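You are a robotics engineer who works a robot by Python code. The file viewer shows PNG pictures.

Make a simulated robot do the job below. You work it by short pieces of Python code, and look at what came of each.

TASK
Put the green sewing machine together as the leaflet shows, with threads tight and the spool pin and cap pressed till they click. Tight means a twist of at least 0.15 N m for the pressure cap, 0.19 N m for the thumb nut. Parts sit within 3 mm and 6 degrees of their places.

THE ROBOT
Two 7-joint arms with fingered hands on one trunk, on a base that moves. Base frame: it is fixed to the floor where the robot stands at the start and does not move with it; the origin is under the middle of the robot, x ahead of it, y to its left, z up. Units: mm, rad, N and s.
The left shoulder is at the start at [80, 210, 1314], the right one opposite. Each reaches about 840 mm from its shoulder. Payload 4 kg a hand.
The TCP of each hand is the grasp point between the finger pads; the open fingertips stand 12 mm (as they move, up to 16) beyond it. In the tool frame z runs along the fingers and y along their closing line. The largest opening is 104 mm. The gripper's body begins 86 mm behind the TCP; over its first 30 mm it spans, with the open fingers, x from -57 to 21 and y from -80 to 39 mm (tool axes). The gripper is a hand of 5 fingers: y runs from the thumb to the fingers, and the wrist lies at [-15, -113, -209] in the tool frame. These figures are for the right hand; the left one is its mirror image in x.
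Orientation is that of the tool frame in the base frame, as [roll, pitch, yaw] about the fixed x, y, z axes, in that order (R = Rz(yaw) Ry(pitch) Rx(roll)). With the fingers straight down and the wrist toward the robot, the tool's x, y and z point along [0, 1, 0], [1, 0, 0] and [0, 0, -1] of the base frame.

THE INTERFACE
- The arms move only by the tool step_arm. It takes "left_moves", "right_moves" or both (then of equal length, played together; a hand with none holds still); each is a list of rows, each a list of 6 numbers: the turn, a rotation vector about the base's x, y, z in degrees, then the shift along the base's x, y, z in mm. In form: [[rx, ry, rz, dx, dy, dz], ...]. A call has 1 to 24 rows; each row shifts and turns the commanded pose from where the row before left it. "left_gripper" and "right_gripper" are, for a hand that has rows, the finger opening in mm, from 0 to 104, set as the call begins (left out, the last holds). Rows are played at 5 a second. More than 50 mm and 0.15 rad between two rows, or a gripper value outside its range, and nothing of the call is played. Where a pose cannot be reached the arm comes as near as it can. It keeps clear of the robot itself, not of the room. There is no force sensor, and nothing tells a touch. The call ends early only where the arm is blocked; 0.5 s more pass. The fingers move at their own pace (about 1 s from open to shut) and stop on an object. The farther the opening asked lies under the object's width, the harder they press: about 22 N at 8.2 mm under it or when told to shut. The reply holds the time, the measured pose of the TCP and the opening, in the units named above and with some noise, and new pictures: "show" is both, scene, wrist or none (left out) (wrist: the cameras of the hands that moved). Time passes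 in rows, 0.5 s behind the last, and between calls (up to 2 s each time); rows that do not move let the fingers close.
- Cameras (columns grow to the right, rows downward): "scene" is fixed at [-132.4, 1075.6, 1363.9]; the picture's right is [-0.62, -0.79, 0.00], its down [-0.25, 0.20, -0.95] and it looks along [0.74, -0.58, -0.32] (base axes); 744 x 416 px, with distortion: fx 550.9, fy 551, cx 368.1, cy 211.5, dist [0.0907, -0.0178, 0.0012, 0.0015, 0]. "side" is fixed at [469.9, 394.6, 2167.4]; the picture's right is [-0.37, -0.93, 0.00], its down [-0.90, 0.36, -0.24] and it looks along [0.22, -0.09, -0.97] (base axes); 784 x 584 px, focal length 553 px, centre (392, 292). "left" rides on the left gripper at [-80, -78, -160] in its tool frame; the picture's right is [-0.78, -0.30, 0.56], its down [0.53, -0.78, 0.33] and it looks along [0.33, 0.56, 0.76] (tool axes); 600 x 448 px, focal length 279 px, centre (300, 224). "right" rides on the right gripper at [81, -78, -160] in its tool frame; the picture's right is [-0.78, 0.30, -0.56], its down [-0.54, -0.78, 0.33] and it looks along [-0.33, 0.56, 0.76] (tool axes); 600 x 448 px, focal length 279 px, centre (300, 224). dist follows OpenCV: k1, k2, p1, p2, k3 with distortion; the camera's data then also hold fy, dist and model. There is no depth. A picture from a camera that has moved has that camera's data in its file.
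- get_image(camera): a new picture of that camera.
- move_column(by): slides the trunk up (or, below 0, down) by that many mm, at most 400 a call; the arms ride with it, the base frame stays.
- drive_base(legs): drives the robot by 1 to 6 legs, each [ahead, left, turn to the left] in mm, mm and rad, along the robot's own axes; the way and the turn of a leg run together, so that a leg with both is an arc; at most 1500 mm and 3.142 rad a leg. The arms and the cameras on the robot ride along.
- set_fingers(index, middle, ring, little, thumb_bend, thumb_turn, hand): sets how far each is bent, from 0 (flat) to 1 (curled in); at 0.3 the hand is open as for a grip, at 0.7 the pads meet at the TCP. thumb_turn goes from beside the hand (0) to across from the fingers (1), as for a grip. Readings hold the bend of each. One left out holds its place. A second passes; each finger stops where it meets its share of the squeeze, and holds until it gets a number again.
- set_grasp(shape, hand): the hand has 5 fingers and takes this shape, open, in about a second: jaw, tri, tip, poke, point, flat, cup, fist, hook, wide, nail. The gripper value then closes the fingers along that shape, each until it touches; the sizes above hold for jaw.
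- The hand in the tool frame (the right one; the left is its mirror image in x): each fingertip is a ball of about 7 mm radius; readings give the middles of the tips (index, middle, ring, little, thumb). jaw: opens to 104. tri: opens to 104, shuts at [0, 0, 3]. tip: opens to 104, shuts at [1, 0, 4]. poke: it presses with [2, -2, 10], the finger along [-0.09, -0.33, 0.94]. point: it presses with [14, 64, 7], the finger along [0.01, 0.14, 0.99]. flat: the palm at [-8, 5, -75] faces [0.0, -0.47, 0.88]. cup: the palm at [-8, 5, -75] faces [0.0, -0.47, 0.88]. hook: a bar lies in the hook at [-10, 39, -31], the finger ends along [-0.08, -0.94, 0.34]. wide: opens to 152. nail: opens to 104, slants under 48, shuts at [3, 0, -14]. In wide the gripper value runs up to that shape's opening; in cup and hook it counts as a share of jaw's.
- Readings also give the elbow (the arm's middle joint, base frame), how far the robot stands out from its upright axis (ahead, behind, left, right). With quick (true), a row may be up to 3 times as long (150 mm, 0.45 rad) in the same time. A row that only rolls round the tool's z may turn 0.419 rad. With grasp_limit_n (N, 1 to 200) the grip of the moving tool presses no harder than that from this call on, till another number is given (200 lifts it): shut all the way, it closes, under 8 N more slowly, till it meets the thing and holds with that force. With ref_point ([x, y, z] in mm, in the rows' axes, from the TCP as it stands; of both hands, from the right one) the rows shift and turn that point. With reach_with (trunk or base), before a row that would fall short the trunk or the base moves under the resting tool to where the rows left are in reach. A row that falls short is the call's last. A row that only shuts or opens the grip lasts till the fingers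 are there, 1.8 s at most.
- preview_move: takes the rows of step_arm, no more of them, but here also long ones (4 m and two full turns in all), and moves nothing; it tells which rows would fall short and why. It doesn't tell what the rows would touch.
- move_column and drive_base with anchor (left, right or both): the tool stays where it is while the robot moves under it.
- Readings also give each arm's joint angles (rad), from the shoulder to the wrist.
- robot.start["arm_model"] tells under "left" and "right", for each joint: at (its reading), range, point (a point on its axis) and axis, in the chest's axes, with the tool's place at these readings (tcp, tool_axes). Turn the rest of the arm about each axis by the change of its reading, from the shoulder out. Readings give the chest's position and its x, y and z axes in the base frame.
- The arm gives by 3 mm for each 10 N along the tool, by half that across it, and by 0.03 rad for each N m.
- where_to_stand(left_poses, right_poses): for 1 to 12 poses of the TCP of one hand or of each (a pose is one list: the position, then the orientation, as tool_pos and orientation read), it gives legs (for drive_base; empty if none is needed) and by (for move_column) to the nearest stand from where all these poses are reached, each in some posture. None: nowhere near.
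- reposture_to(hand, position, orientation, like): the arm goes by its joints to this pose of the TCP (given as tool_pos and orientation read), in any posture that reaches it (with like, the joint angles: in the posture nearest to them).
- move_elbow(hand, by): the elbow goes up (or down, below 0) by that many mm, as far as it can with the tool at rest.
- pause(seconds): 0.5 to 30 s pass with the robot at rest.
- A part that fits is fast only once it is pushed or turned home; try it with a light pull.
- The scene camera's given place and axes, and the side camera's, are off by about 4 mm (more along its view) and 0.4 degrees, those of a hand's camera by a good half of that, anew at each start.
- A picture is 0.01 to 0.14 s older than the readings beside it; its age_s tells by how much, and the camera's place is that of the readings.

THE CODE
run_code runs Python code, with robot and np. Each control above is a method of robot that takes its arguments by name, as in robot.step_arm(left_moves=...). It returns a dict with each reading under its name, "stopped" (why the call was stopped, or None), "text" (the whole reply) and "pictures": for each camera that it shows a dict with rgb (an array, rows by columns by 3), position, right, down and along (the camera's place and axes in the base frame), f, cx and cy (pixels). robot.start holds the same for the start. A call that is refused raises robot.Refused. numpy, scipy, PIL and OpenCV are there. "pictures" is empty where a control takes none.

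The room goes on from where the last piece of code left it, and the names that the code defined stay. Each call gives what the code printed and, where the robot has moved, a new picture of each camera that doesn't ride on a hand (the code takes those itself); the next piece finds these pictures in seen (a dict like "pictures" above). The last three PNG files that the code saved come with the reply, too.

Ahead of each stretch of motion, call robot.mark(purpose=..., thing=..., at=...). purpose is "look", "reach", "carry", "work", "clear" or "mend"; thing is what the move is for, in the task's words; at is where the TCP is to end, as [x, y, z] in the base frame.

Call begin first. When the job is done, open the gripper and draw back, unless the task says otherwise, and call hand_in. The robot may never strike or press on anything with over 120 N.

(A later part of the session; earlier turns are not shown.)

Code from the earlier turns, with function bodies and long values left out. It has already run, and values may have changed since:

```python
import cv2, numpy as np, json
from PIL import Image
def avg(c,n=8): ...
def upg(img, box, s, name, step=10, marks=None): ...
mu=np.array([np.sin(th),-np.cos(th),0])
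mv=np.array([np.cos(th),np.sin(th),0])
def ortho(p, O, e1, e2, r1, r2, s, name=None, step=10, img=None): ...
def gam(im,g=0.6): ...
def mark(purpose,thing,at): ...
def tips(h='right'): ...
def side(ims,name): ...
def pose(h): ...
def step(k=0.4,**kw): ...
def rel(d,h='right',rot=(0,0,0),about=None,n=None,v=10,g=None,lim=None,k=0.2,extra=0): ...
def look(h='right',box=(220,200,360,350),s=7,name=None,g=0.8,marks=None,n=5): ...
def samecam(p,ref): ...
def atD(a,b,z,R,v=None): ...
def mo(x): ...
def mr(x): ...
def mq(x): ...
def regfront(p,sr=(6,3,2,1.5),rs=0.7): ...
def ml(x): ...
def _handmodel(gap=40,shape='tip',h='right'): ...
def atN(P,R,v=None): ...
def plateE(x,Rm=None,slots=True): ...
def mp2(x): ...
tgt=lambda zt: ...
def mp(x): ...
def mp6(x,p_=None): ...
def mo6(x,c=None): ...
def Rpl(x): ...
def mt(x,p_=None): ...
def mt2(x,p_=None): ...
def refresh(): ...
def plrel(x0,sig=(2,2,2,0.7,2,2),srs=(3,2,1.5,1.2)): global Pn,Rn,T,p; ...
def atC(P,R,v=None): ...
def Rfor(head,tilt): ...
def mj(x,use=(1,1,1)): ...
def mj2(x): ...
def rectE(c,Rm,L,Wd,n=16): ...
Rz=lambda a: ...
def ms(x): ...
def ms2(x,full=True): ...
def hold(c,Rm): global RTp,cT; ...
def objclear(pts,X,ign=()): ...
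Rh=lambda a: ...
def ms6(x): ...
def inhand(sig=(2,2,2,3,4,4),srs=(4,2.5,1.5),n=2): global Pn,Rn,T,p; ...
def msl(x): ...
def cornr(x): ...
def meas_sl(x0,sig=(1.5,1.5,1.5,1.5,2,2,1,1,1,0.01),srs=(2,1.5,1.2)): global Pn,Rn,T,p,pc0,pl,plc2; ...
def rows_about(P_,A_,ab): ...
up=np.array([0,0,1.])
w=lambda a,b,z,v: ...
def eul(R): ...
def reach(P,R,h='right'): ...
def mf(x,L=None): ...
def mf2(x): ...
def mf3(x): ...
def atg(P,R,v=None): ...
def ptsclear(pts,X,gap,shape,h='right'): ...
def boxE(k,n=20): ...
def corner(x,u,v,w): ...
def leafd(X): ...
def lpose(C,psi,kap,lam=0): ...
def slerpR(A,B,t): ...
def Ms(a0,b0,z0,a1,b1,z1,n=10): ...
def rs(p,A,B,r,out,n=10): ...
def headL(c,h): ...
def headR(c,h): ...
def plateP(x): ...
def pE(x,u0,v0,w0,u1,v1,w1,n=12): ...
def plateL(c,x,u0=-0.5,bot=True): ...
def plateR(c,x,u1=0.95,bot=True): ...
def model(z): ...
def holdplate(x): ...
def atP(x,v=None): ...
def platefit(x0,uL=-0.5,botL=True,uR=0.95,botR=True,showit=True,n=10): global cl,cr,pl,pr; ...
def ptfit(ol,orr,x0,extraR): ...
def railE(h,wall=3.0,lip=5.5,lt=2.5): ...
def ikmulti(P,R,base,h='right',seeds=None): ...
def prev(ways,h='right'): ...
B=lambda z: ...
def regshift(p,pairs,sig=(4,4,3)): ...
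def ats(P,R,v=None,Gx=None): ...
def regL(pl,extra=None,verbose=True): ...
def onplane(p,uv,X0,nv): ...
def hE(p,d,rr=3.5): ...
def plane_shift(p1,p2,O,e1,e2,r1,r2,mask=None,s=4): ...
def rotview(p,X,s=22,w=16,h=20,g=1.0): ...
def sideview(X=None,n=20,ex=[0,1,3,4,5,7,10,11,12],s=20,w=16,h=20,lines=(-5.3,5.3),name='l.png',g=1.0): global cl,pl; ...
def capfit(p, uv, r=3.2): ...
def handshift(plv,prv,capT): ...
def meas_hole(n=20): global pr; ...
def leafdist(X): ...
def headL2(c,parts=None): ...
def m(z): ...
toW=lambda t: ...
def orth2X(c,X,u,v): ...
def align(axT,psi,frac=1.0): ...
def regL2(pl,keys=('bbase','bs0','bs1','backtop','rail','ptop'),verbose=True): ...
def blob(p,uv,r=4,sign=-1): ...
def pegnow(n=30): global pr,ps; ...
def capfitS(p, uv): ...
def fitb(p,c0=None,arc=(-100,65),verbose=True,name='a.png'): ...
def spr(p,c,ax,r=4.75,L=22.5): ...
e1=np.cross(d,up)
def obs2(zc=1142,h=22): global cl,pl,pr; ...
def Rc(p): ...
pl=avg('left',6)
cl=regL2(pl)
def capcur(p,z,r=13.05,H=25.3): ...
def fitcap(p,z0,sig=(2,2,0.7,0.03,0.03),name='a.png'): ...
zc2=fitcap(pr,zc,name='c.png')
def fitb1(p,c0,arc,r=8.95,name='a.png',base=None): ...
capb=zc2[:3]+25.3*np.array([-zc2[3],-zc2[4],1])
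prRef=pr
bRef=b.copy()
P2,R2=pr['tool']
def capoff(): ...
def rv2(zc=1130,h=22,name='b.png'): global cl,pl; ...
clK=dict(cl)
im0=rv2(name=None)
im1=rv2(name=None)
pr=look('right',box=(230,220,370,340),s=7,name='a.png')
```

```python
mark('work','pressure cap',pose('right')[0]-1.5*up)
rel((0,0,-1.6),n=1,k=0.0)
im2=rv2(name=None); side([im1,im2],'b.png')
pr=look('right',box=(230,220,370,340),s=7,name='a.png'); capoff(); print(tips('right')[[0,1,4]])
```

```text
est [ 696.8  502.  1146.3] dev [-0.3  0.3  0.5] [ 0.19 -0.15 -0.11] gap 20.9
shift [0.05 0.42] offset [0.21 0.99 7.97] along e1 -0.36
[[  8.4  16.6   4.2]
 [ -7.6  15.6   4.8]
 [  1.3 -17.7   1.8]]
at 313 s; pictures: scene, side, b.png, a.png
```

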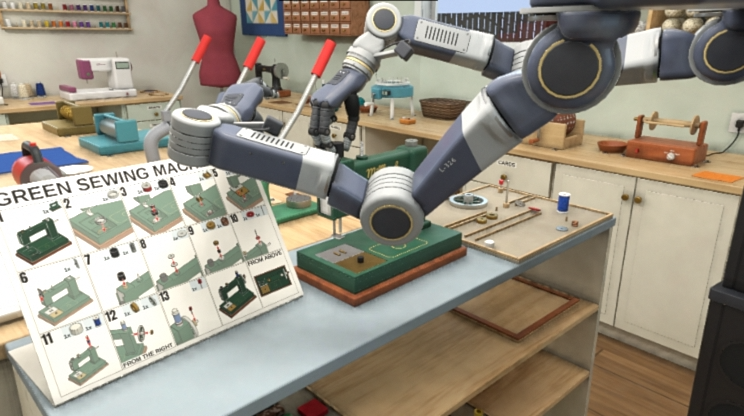

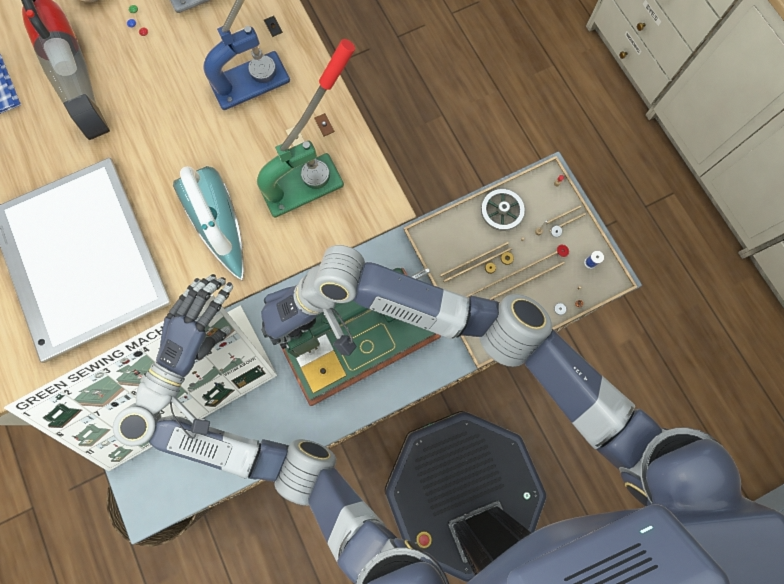

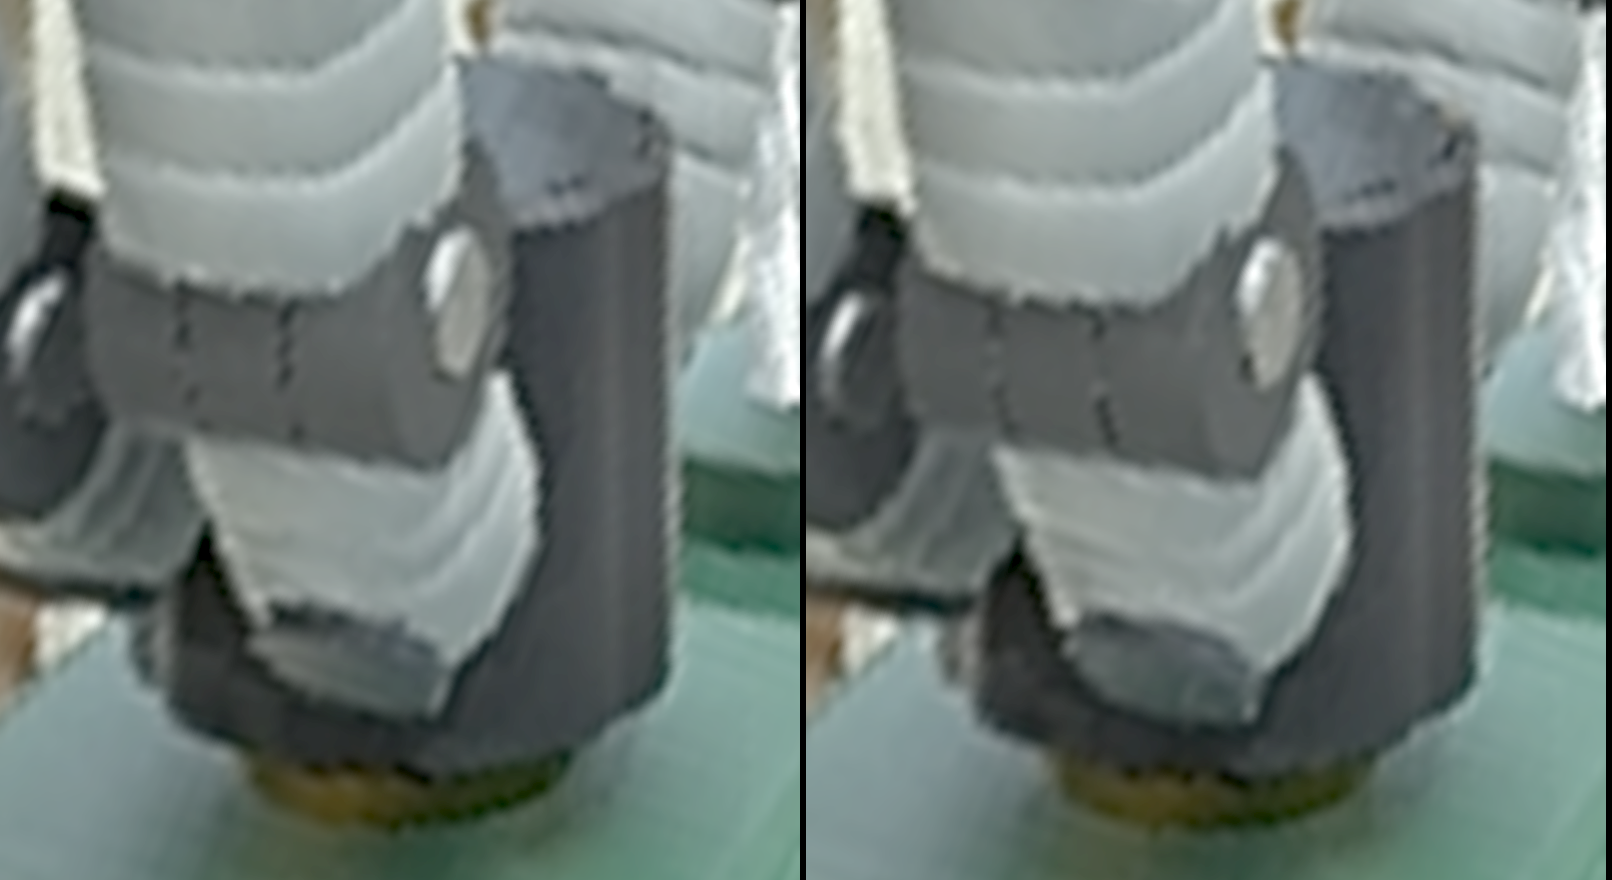

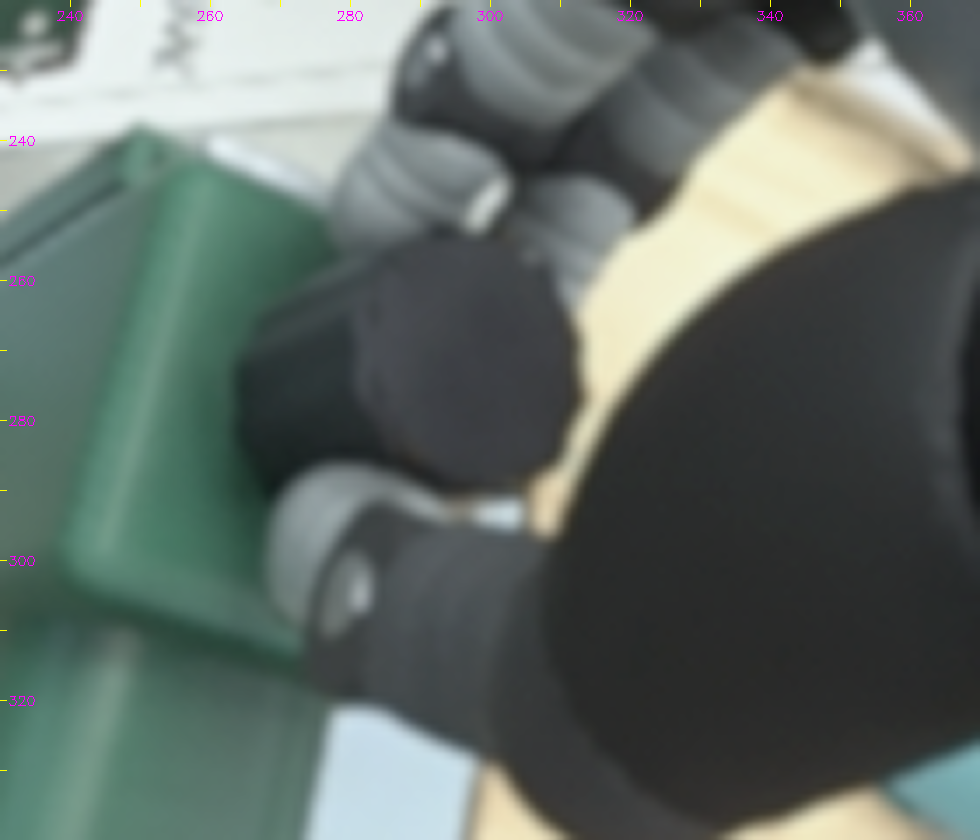

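```python
def turnrows(deg,dz=0,ax=(0.2,0.1,0),per=8.2,h='right'):
    n=int(np.ceil(abs(deg)/per)); 
    wts=np.ones(n+1); wts[0]=wts[-1]=0.5; wts=wts/wts.sum(); cum=np.r_[0,np.cumsum(wts)]
    P_,R_=pose(h); c=R_@np.array(ax,float); c[2]=0
    Pp=[c-Rz(deg*t)@c+dz*t*up for t in cum]
    return [[0.,0.,float(deg*wts[i]),*map(float,Pp[i+1]-Pp[i])] for i in range(n+1)]
rows=turnrows(-100,-0.8)
print(robot.preview_move(right_moves=rows)['text'][:300])
```

```text
every row is in reach
right fingertips at the last pose, as now bent (base frame): [[714.0, 508.0, 1141.0], [710.0, 491.0, 1141.0], [687.0, 478.0, 1211.0], [683.0, 467.0, 1216.0], [679.0, 507.0, 1143.0]]
at 313 s; pictures: scene, side
```

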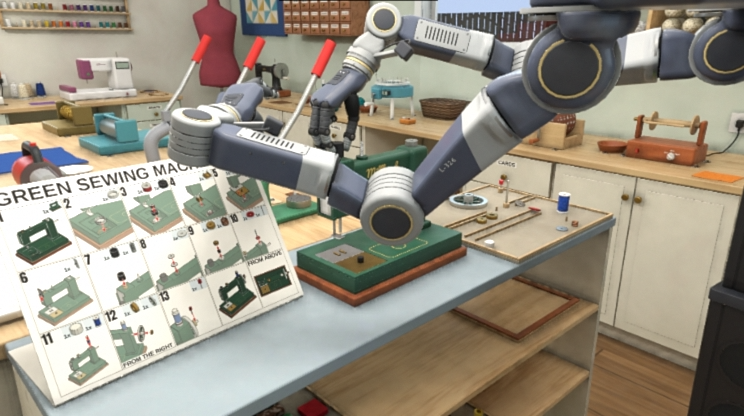

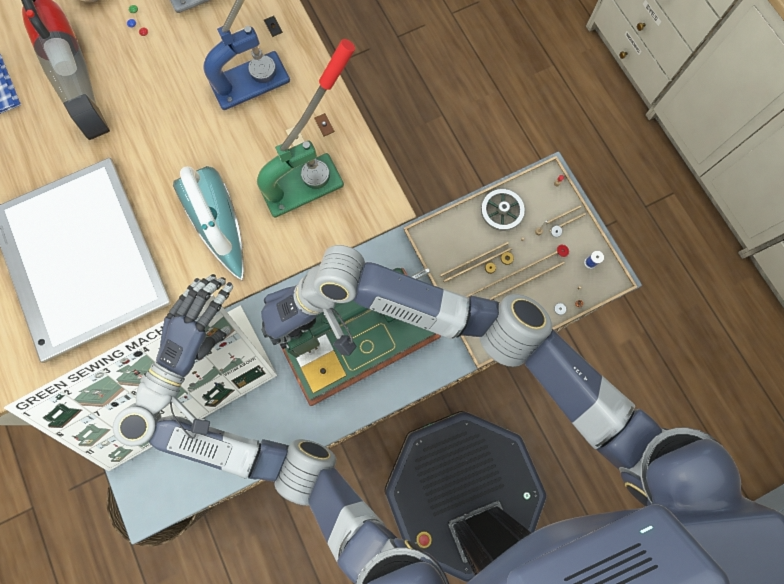

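```python
def capview(p): return upg(gam(p['rgb'],0.55),(255,235,330,310),10,None)
ca=capview(pr)
mark('work','pressure cap',pose('right')[0]-0.8*up)
r=step(k=0,right_moves=rows); print(step.dev.round(1),step.rdev.round(2),r['right_finger_gap'],tips('right')[[0,1,4]],np.round(r['right_joint angles'],2),r['right_elbow'])
pr=look('right'); side([ca,capview(pr)],'a.png')
im3=rv2(name=None); side([im2,im3],'b.png')
```

```text
[-0.7  1.4  2.1] [0.02 0.05 0.08] 20.9 [[  8.6  17.1   4.3]
 [ -9.3  16.3   4.1]
 [  1.3 -17.7   1.8]] [-0.72  1.54 -1.19  0.53  0.58 -1.61  1.35] [489.2, 228.3, 1299.5]
at 316 s; pictures: scene, side, a.png, b.png
```

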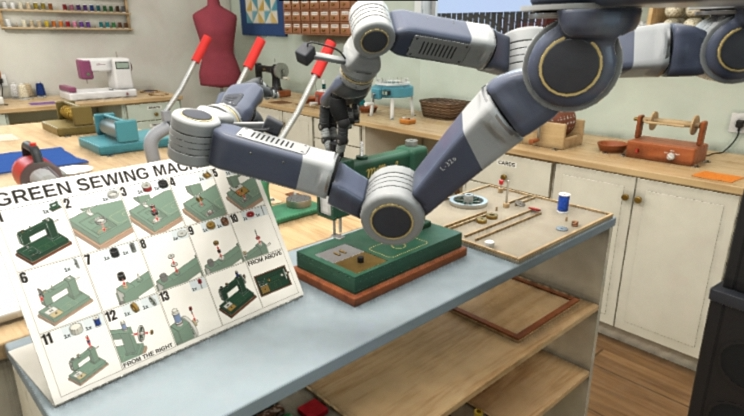

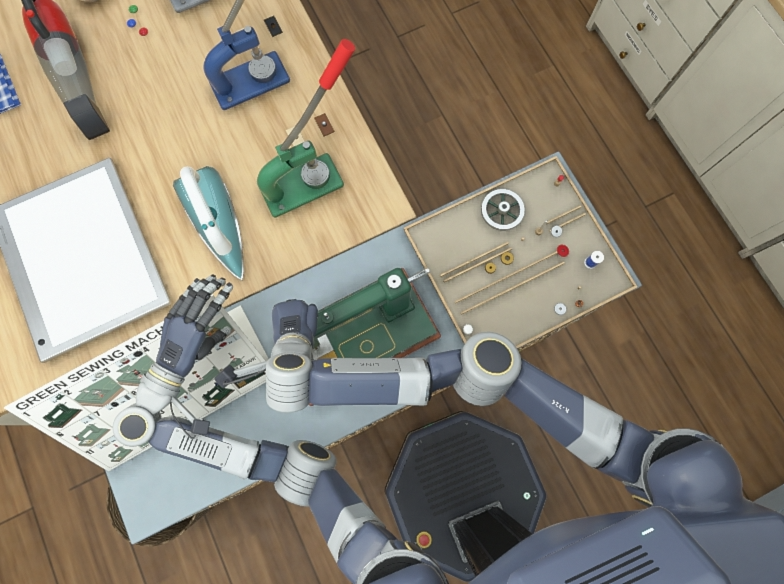

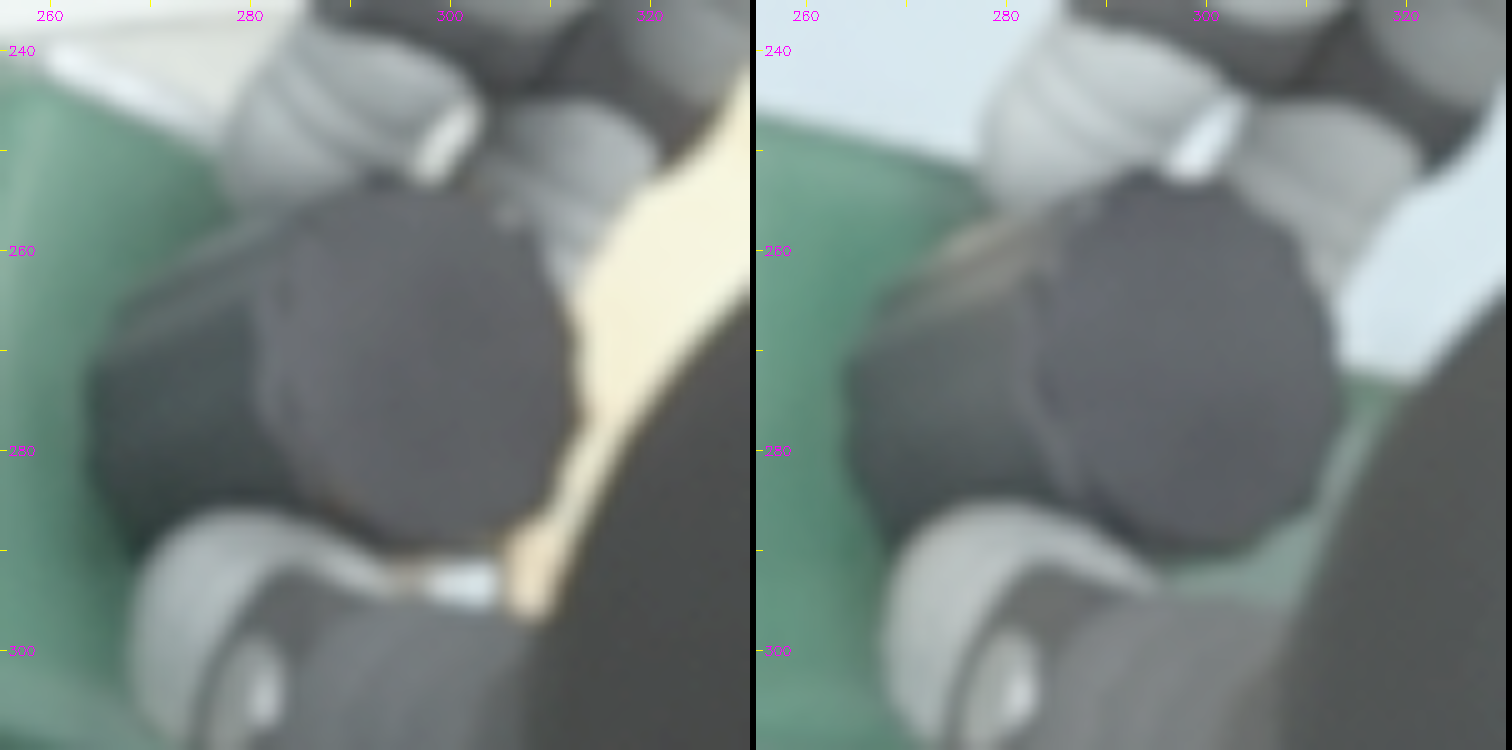

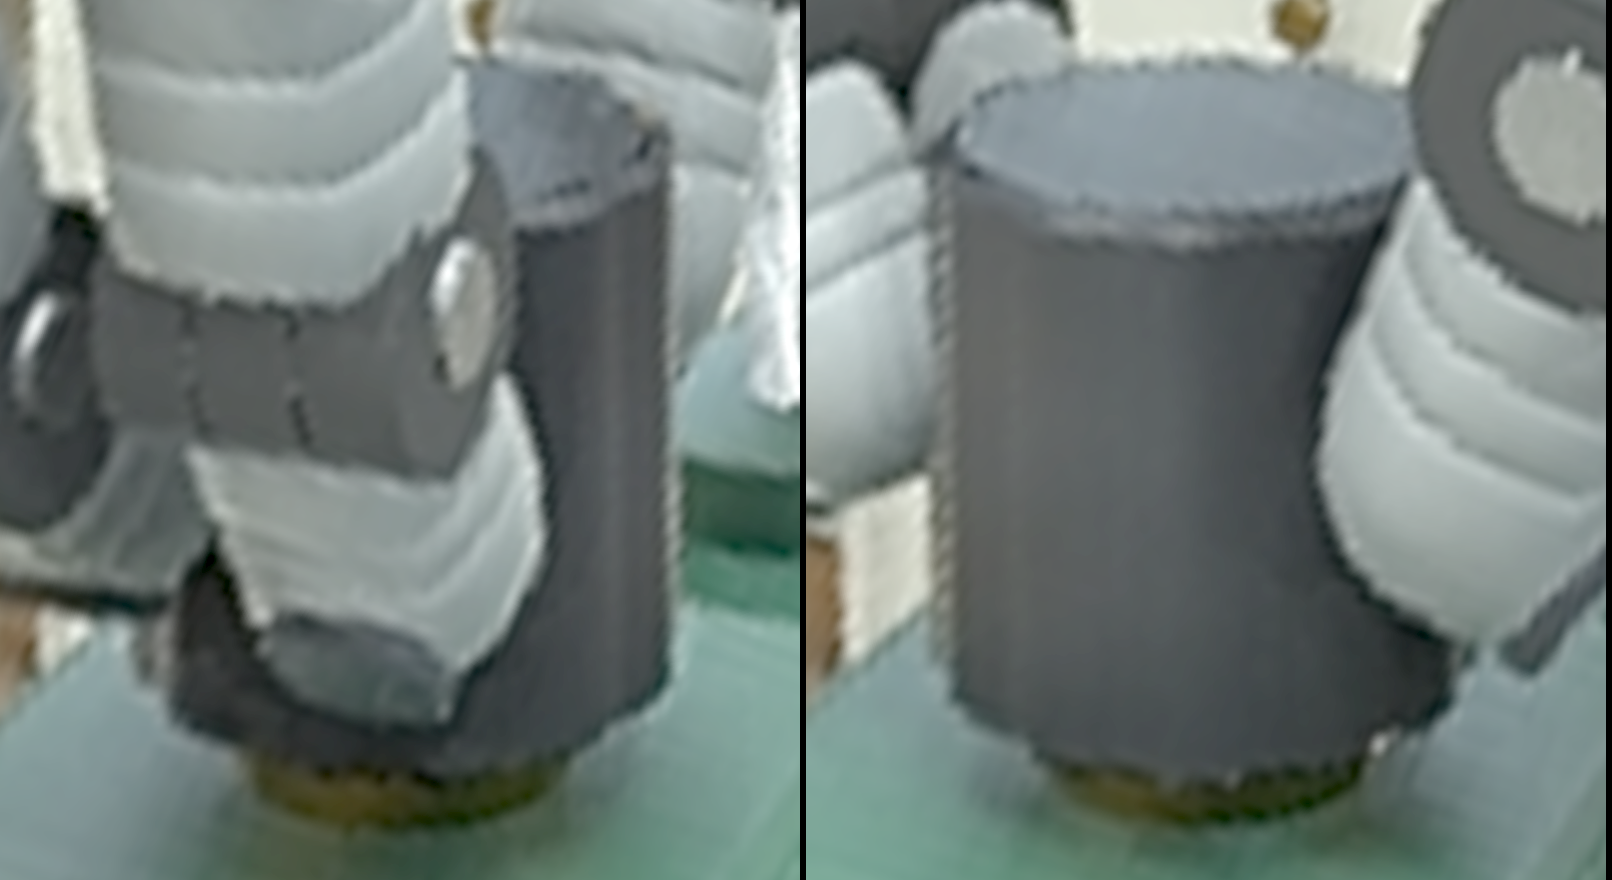

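```python
def stroke(back=100,fwd=100,gopen=31,gclose=11,lim=14,dzb=1.0,dzf=-0.6,ax=(0.2,0.1,0),dxy=(0,0),thing='pressure cap'):
    mark('work',thing,pose('right')[0]+(dzb+dzf)*up)
    rows=turnrows(back,dzb,ax,per=8.4)
    for i in range(len(rows)): rows[i][3]+=dxy[0]/len(rows); rows[i][4]+=dxy[1]/len(rows)
    r=step(k=0,right_moves=[[0.]*6]+rows,right_gripper=gopen); print('back',step.dev.round(1),step.rdev.round(2),r['right_finger_gap'],np.round(r['right_joint angles'],2),r['right_elbow'])
    if r.get('stopped'): return
    stroke.open=look('right',n=3)
    if fwd==0: return
    r=step(k=0,right_moves=[[0.]*6],right_gripper=gclose,grasp_limit_n=lim); print('shut',step.dev.round(1),step.rdev.round(2),r['right_finger_gap'],tips('right')[[0,1,4]].tolist())
    stroke.p0=look('right',n=4)
    r=step(k=0,right_moves=turnrows(-fwd,dzf,ax)); print('fwd',step.dev.round(1),step.rdev.round(2),r['right_finger_gap'],tips('right')[[0,1,4]].tolist(),np.round(r['right_joint angles'],2))
    stroke.p1=look('right',n=4)
stroke(dzb=1.5,dzf=-0.8)
side([capview(stroke.p0),capview(stroke.p1)],'a.png')
im4=rv2(name=None); side([im3,im4],'b.png')
```

```text
back [-1.5  1.6 -0.9] [-0.15  0.24  0.04] 31.2 [-0.44  1.48 -0.91  0.55  1.34 -1.3  -0.66] [530.3, 154.1, 1273.0]
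shut [-1.5  1.  -0.9] [-0.23  0.28 -0.03] 19.0 [[9.4, 16.1, 4.1], [-9.1, 16.3, 3.7], [-0.6, -18.7, 2.7]]
fwd [-1.3  2.5 -0.9] [ 0.02 -0.31 -0.29] 17.4 [[9.4, 16.1, 4.1], [-9.1, 16.3, 3.7], [-0.8, -16.5, 2.9]] [-0.72  1.55 -1.22  0.53  0.61 -1.61  1.37]
at 324 s; pictures: scene, side, a.png, b.png
```

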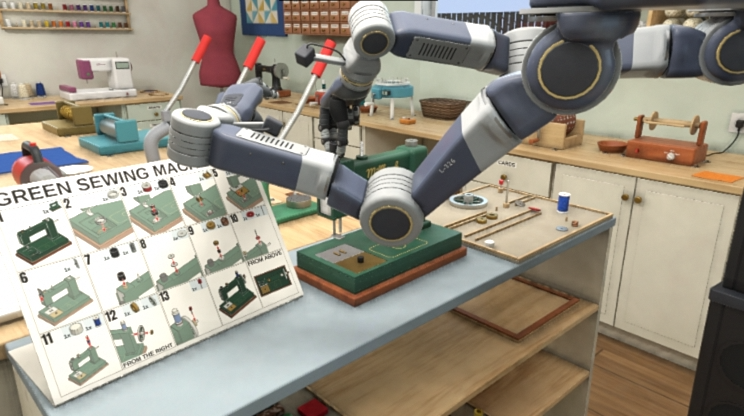

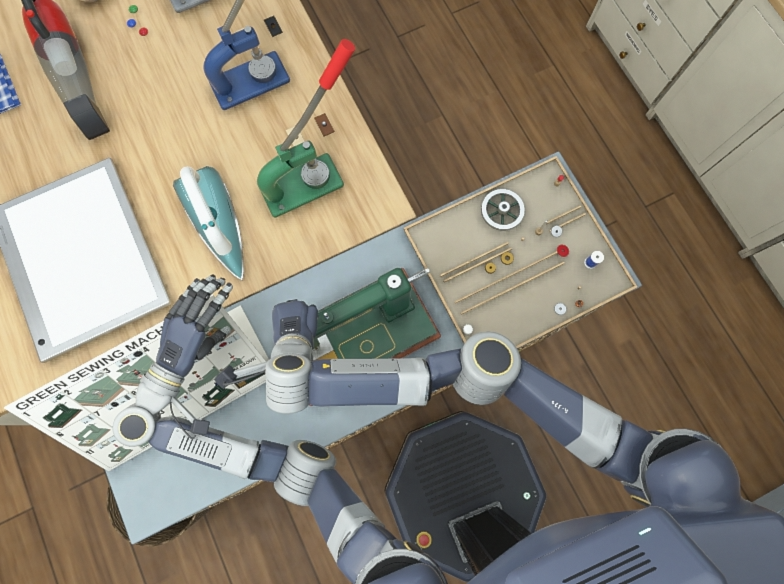

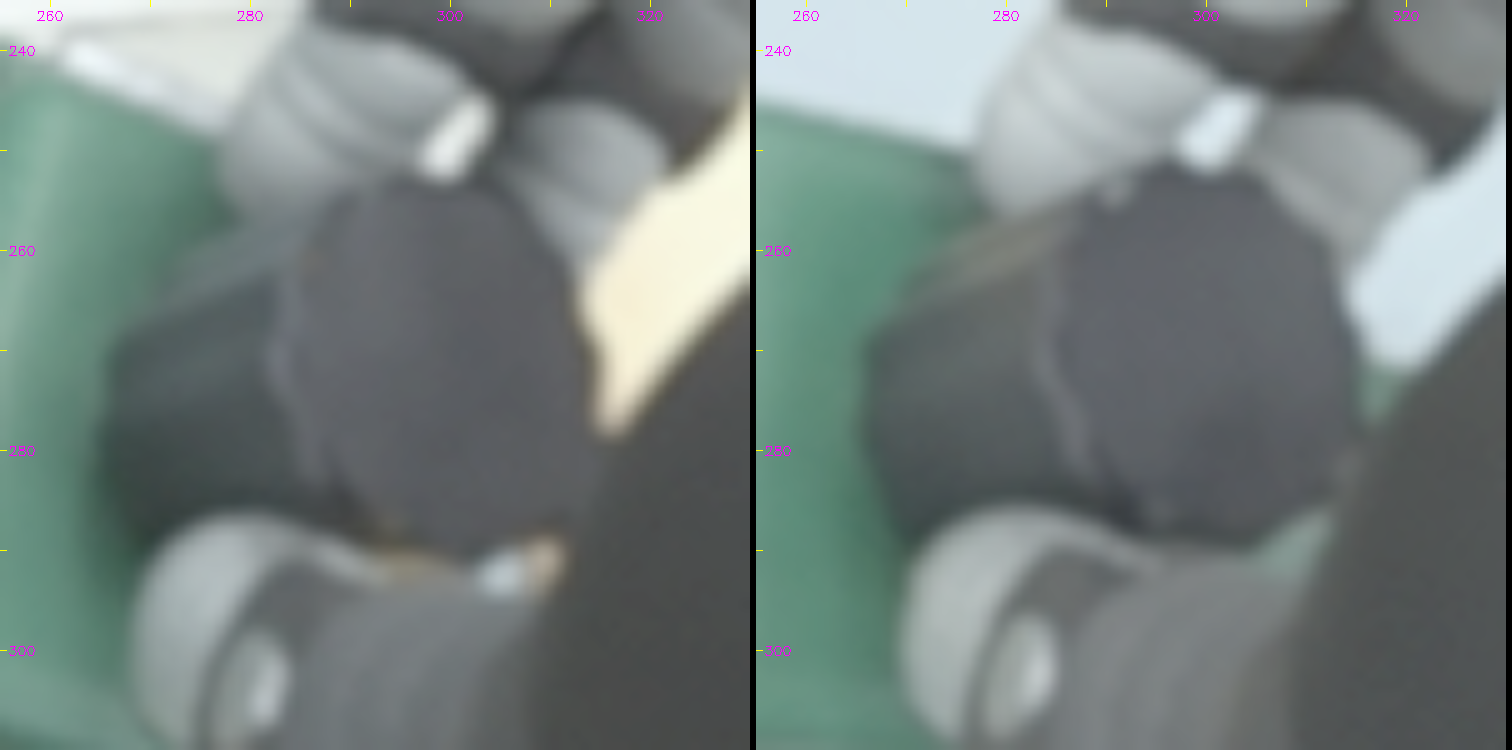

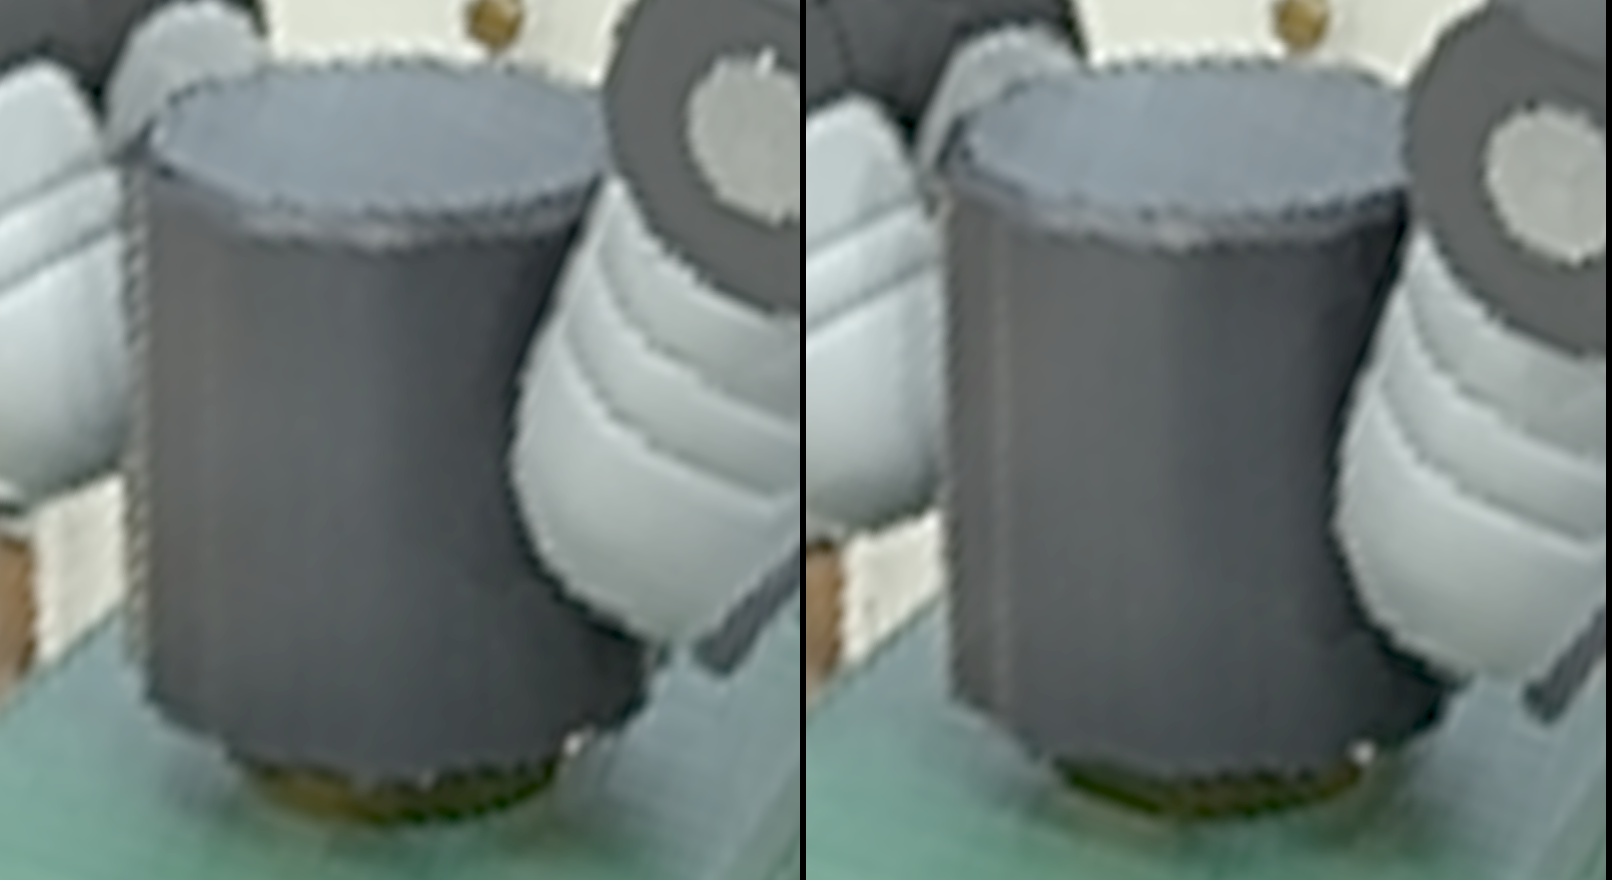

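```python
stroke(dzb=1.2,dzf=-0.3,dxy=(1.2,-1.0))
side([capview(stroke.open),capview(stroke.p0),capview(stroke.p1)],'a.png')
im5=rv2(name=None); side([im4,im5],'b.png')
```

```text
back [-0.3 -0.1 -1.2] [ 0.03  0.47 -0.24] 28.5 [-0.43  1.48 -0.92  0.55  1.36 -1.29 -0.66] [532.9, 150.2, 1275.0]
shut [-0.  -0.1 -1.4] [ 0.09  0.46 -0.25] 22.6 [[8.5, 19.0, 3.9], [-9.1, 17.4, 3.1], [-0.1, -17.8, 3.0]]
fwd [-1.6  0.2 -1.3] [0.22 0.   0.01] 20.2 [[8.9, 17.3, 3.6], [-8.9, 16.4, 2.9], [-1.2, -18.3, 3.3]] [-0.7   1.55 -1.23  0.54  0.62 -1.61  1.37]
at 333 s; pictures: scene, side, b.png
```

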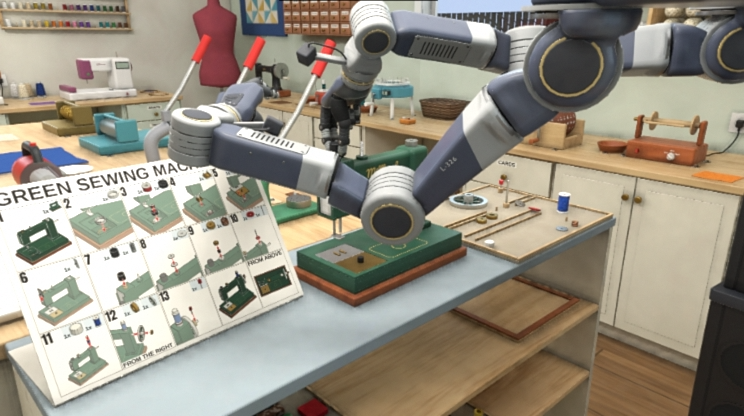

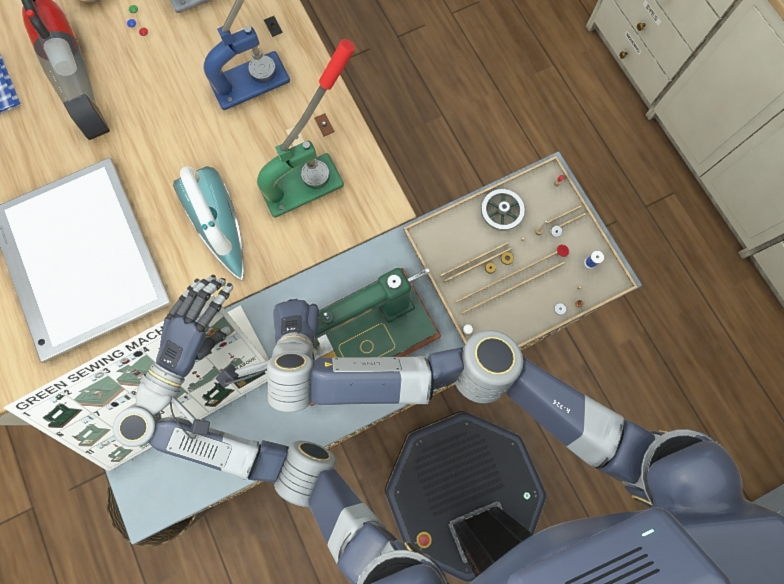

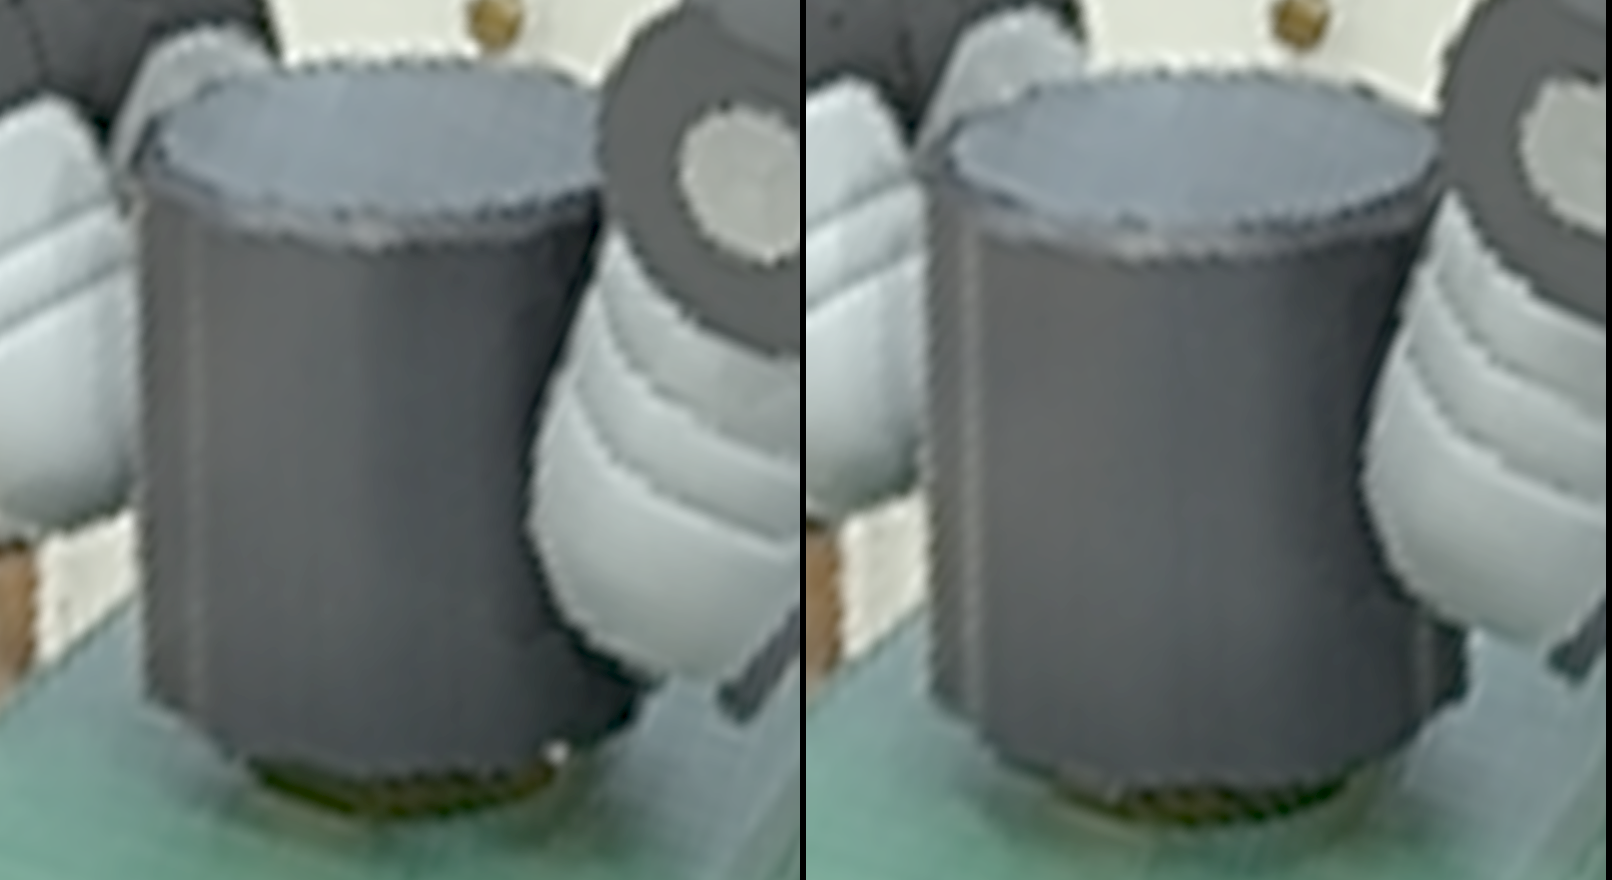

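```python
side([capview(stroke.p0),capview(stroke.p1)],'a.png')
def ribphase(p,z,H=25.3):
    # radial outline of the cap's top and bottom rims, in the tool frame
    P_,R_=p['tool']; out=[]
    for zz,(a0,a1) in ((z[2]+1.0,(175,300)),(z[2]+H,(20,130))):
        out.append(gam(ortho(p,P_+R_@np.r_[z[:2],zz],R_[:,0]*-1,R_[:,1],(-18,18),(-18,18),14,step=0),0.55))
    return np.vstack(out)
side([ribphase(stroke.p0,zc2),ribphase(stroke.p1,zc2)],'b.png')
```

```text
at 333 s; pictures: a.png, b.png
```

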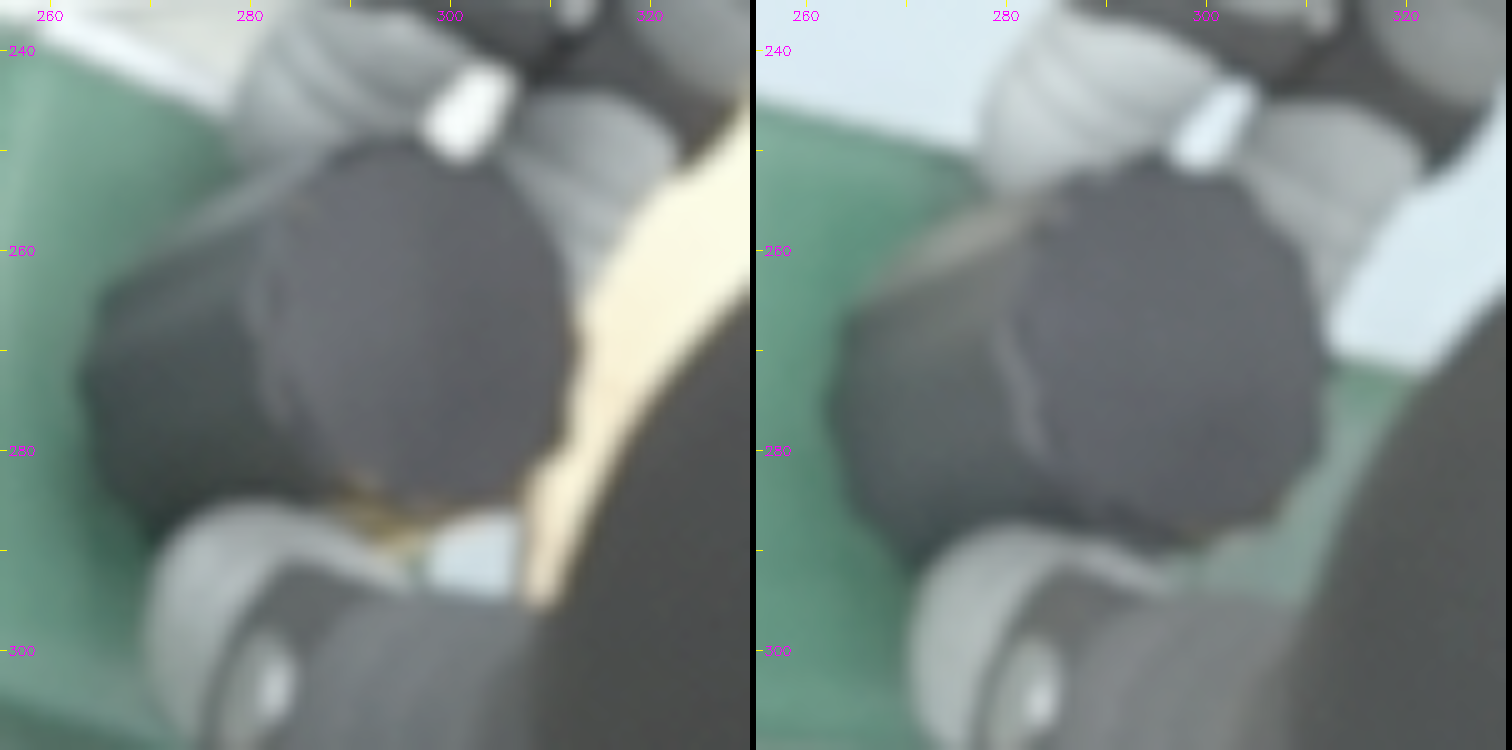

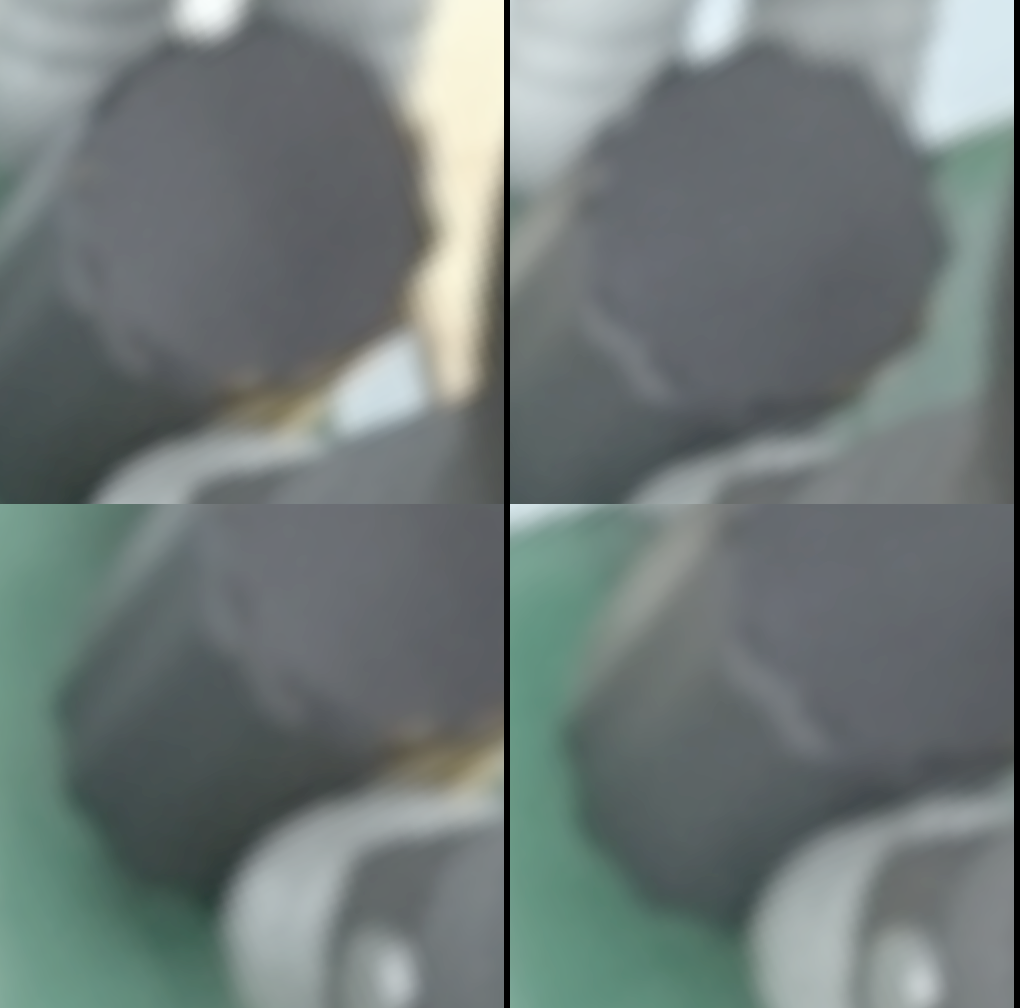

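```python
stroke(dzb=0.3,dzf=-0.4,dxy=(0,0.6))
side([ribphase(stroke.p0,zc2),ribphase(stroke.p1,zc2)],'a.png')
im6=rv2(name=None); side([im5,im6],'b.png')
```

```text
back [-0.3  0.8 -2.4] [ 0.23  0.08 -0.05] 33.2 [-0.42  1.48 -0.95  0.56  1.37 -1.28 -0.66] [532.2, 152.8, 1276.3]
shut [-0.  1. -2.] [ 0.2  0.1 -0.1] 21.7 [[9.1, 18.0, 2.9], [-9.4, 16.0, 3.1], [-0.6, -18.4, 1.6]]
fwd [-1.  -1.  -1.5] [-0.14  0.15 -0.28] 19.1 [[8.4, 16.5, 3.4], [-9.2, 15.4, 3.6], [-0.8, -19.5, 3.3]] [-0.71  1.56 -1.24  0.52  0.64 -1.61  1.36]
at 342 s; pictures: scene, side, a.png, b.png
```

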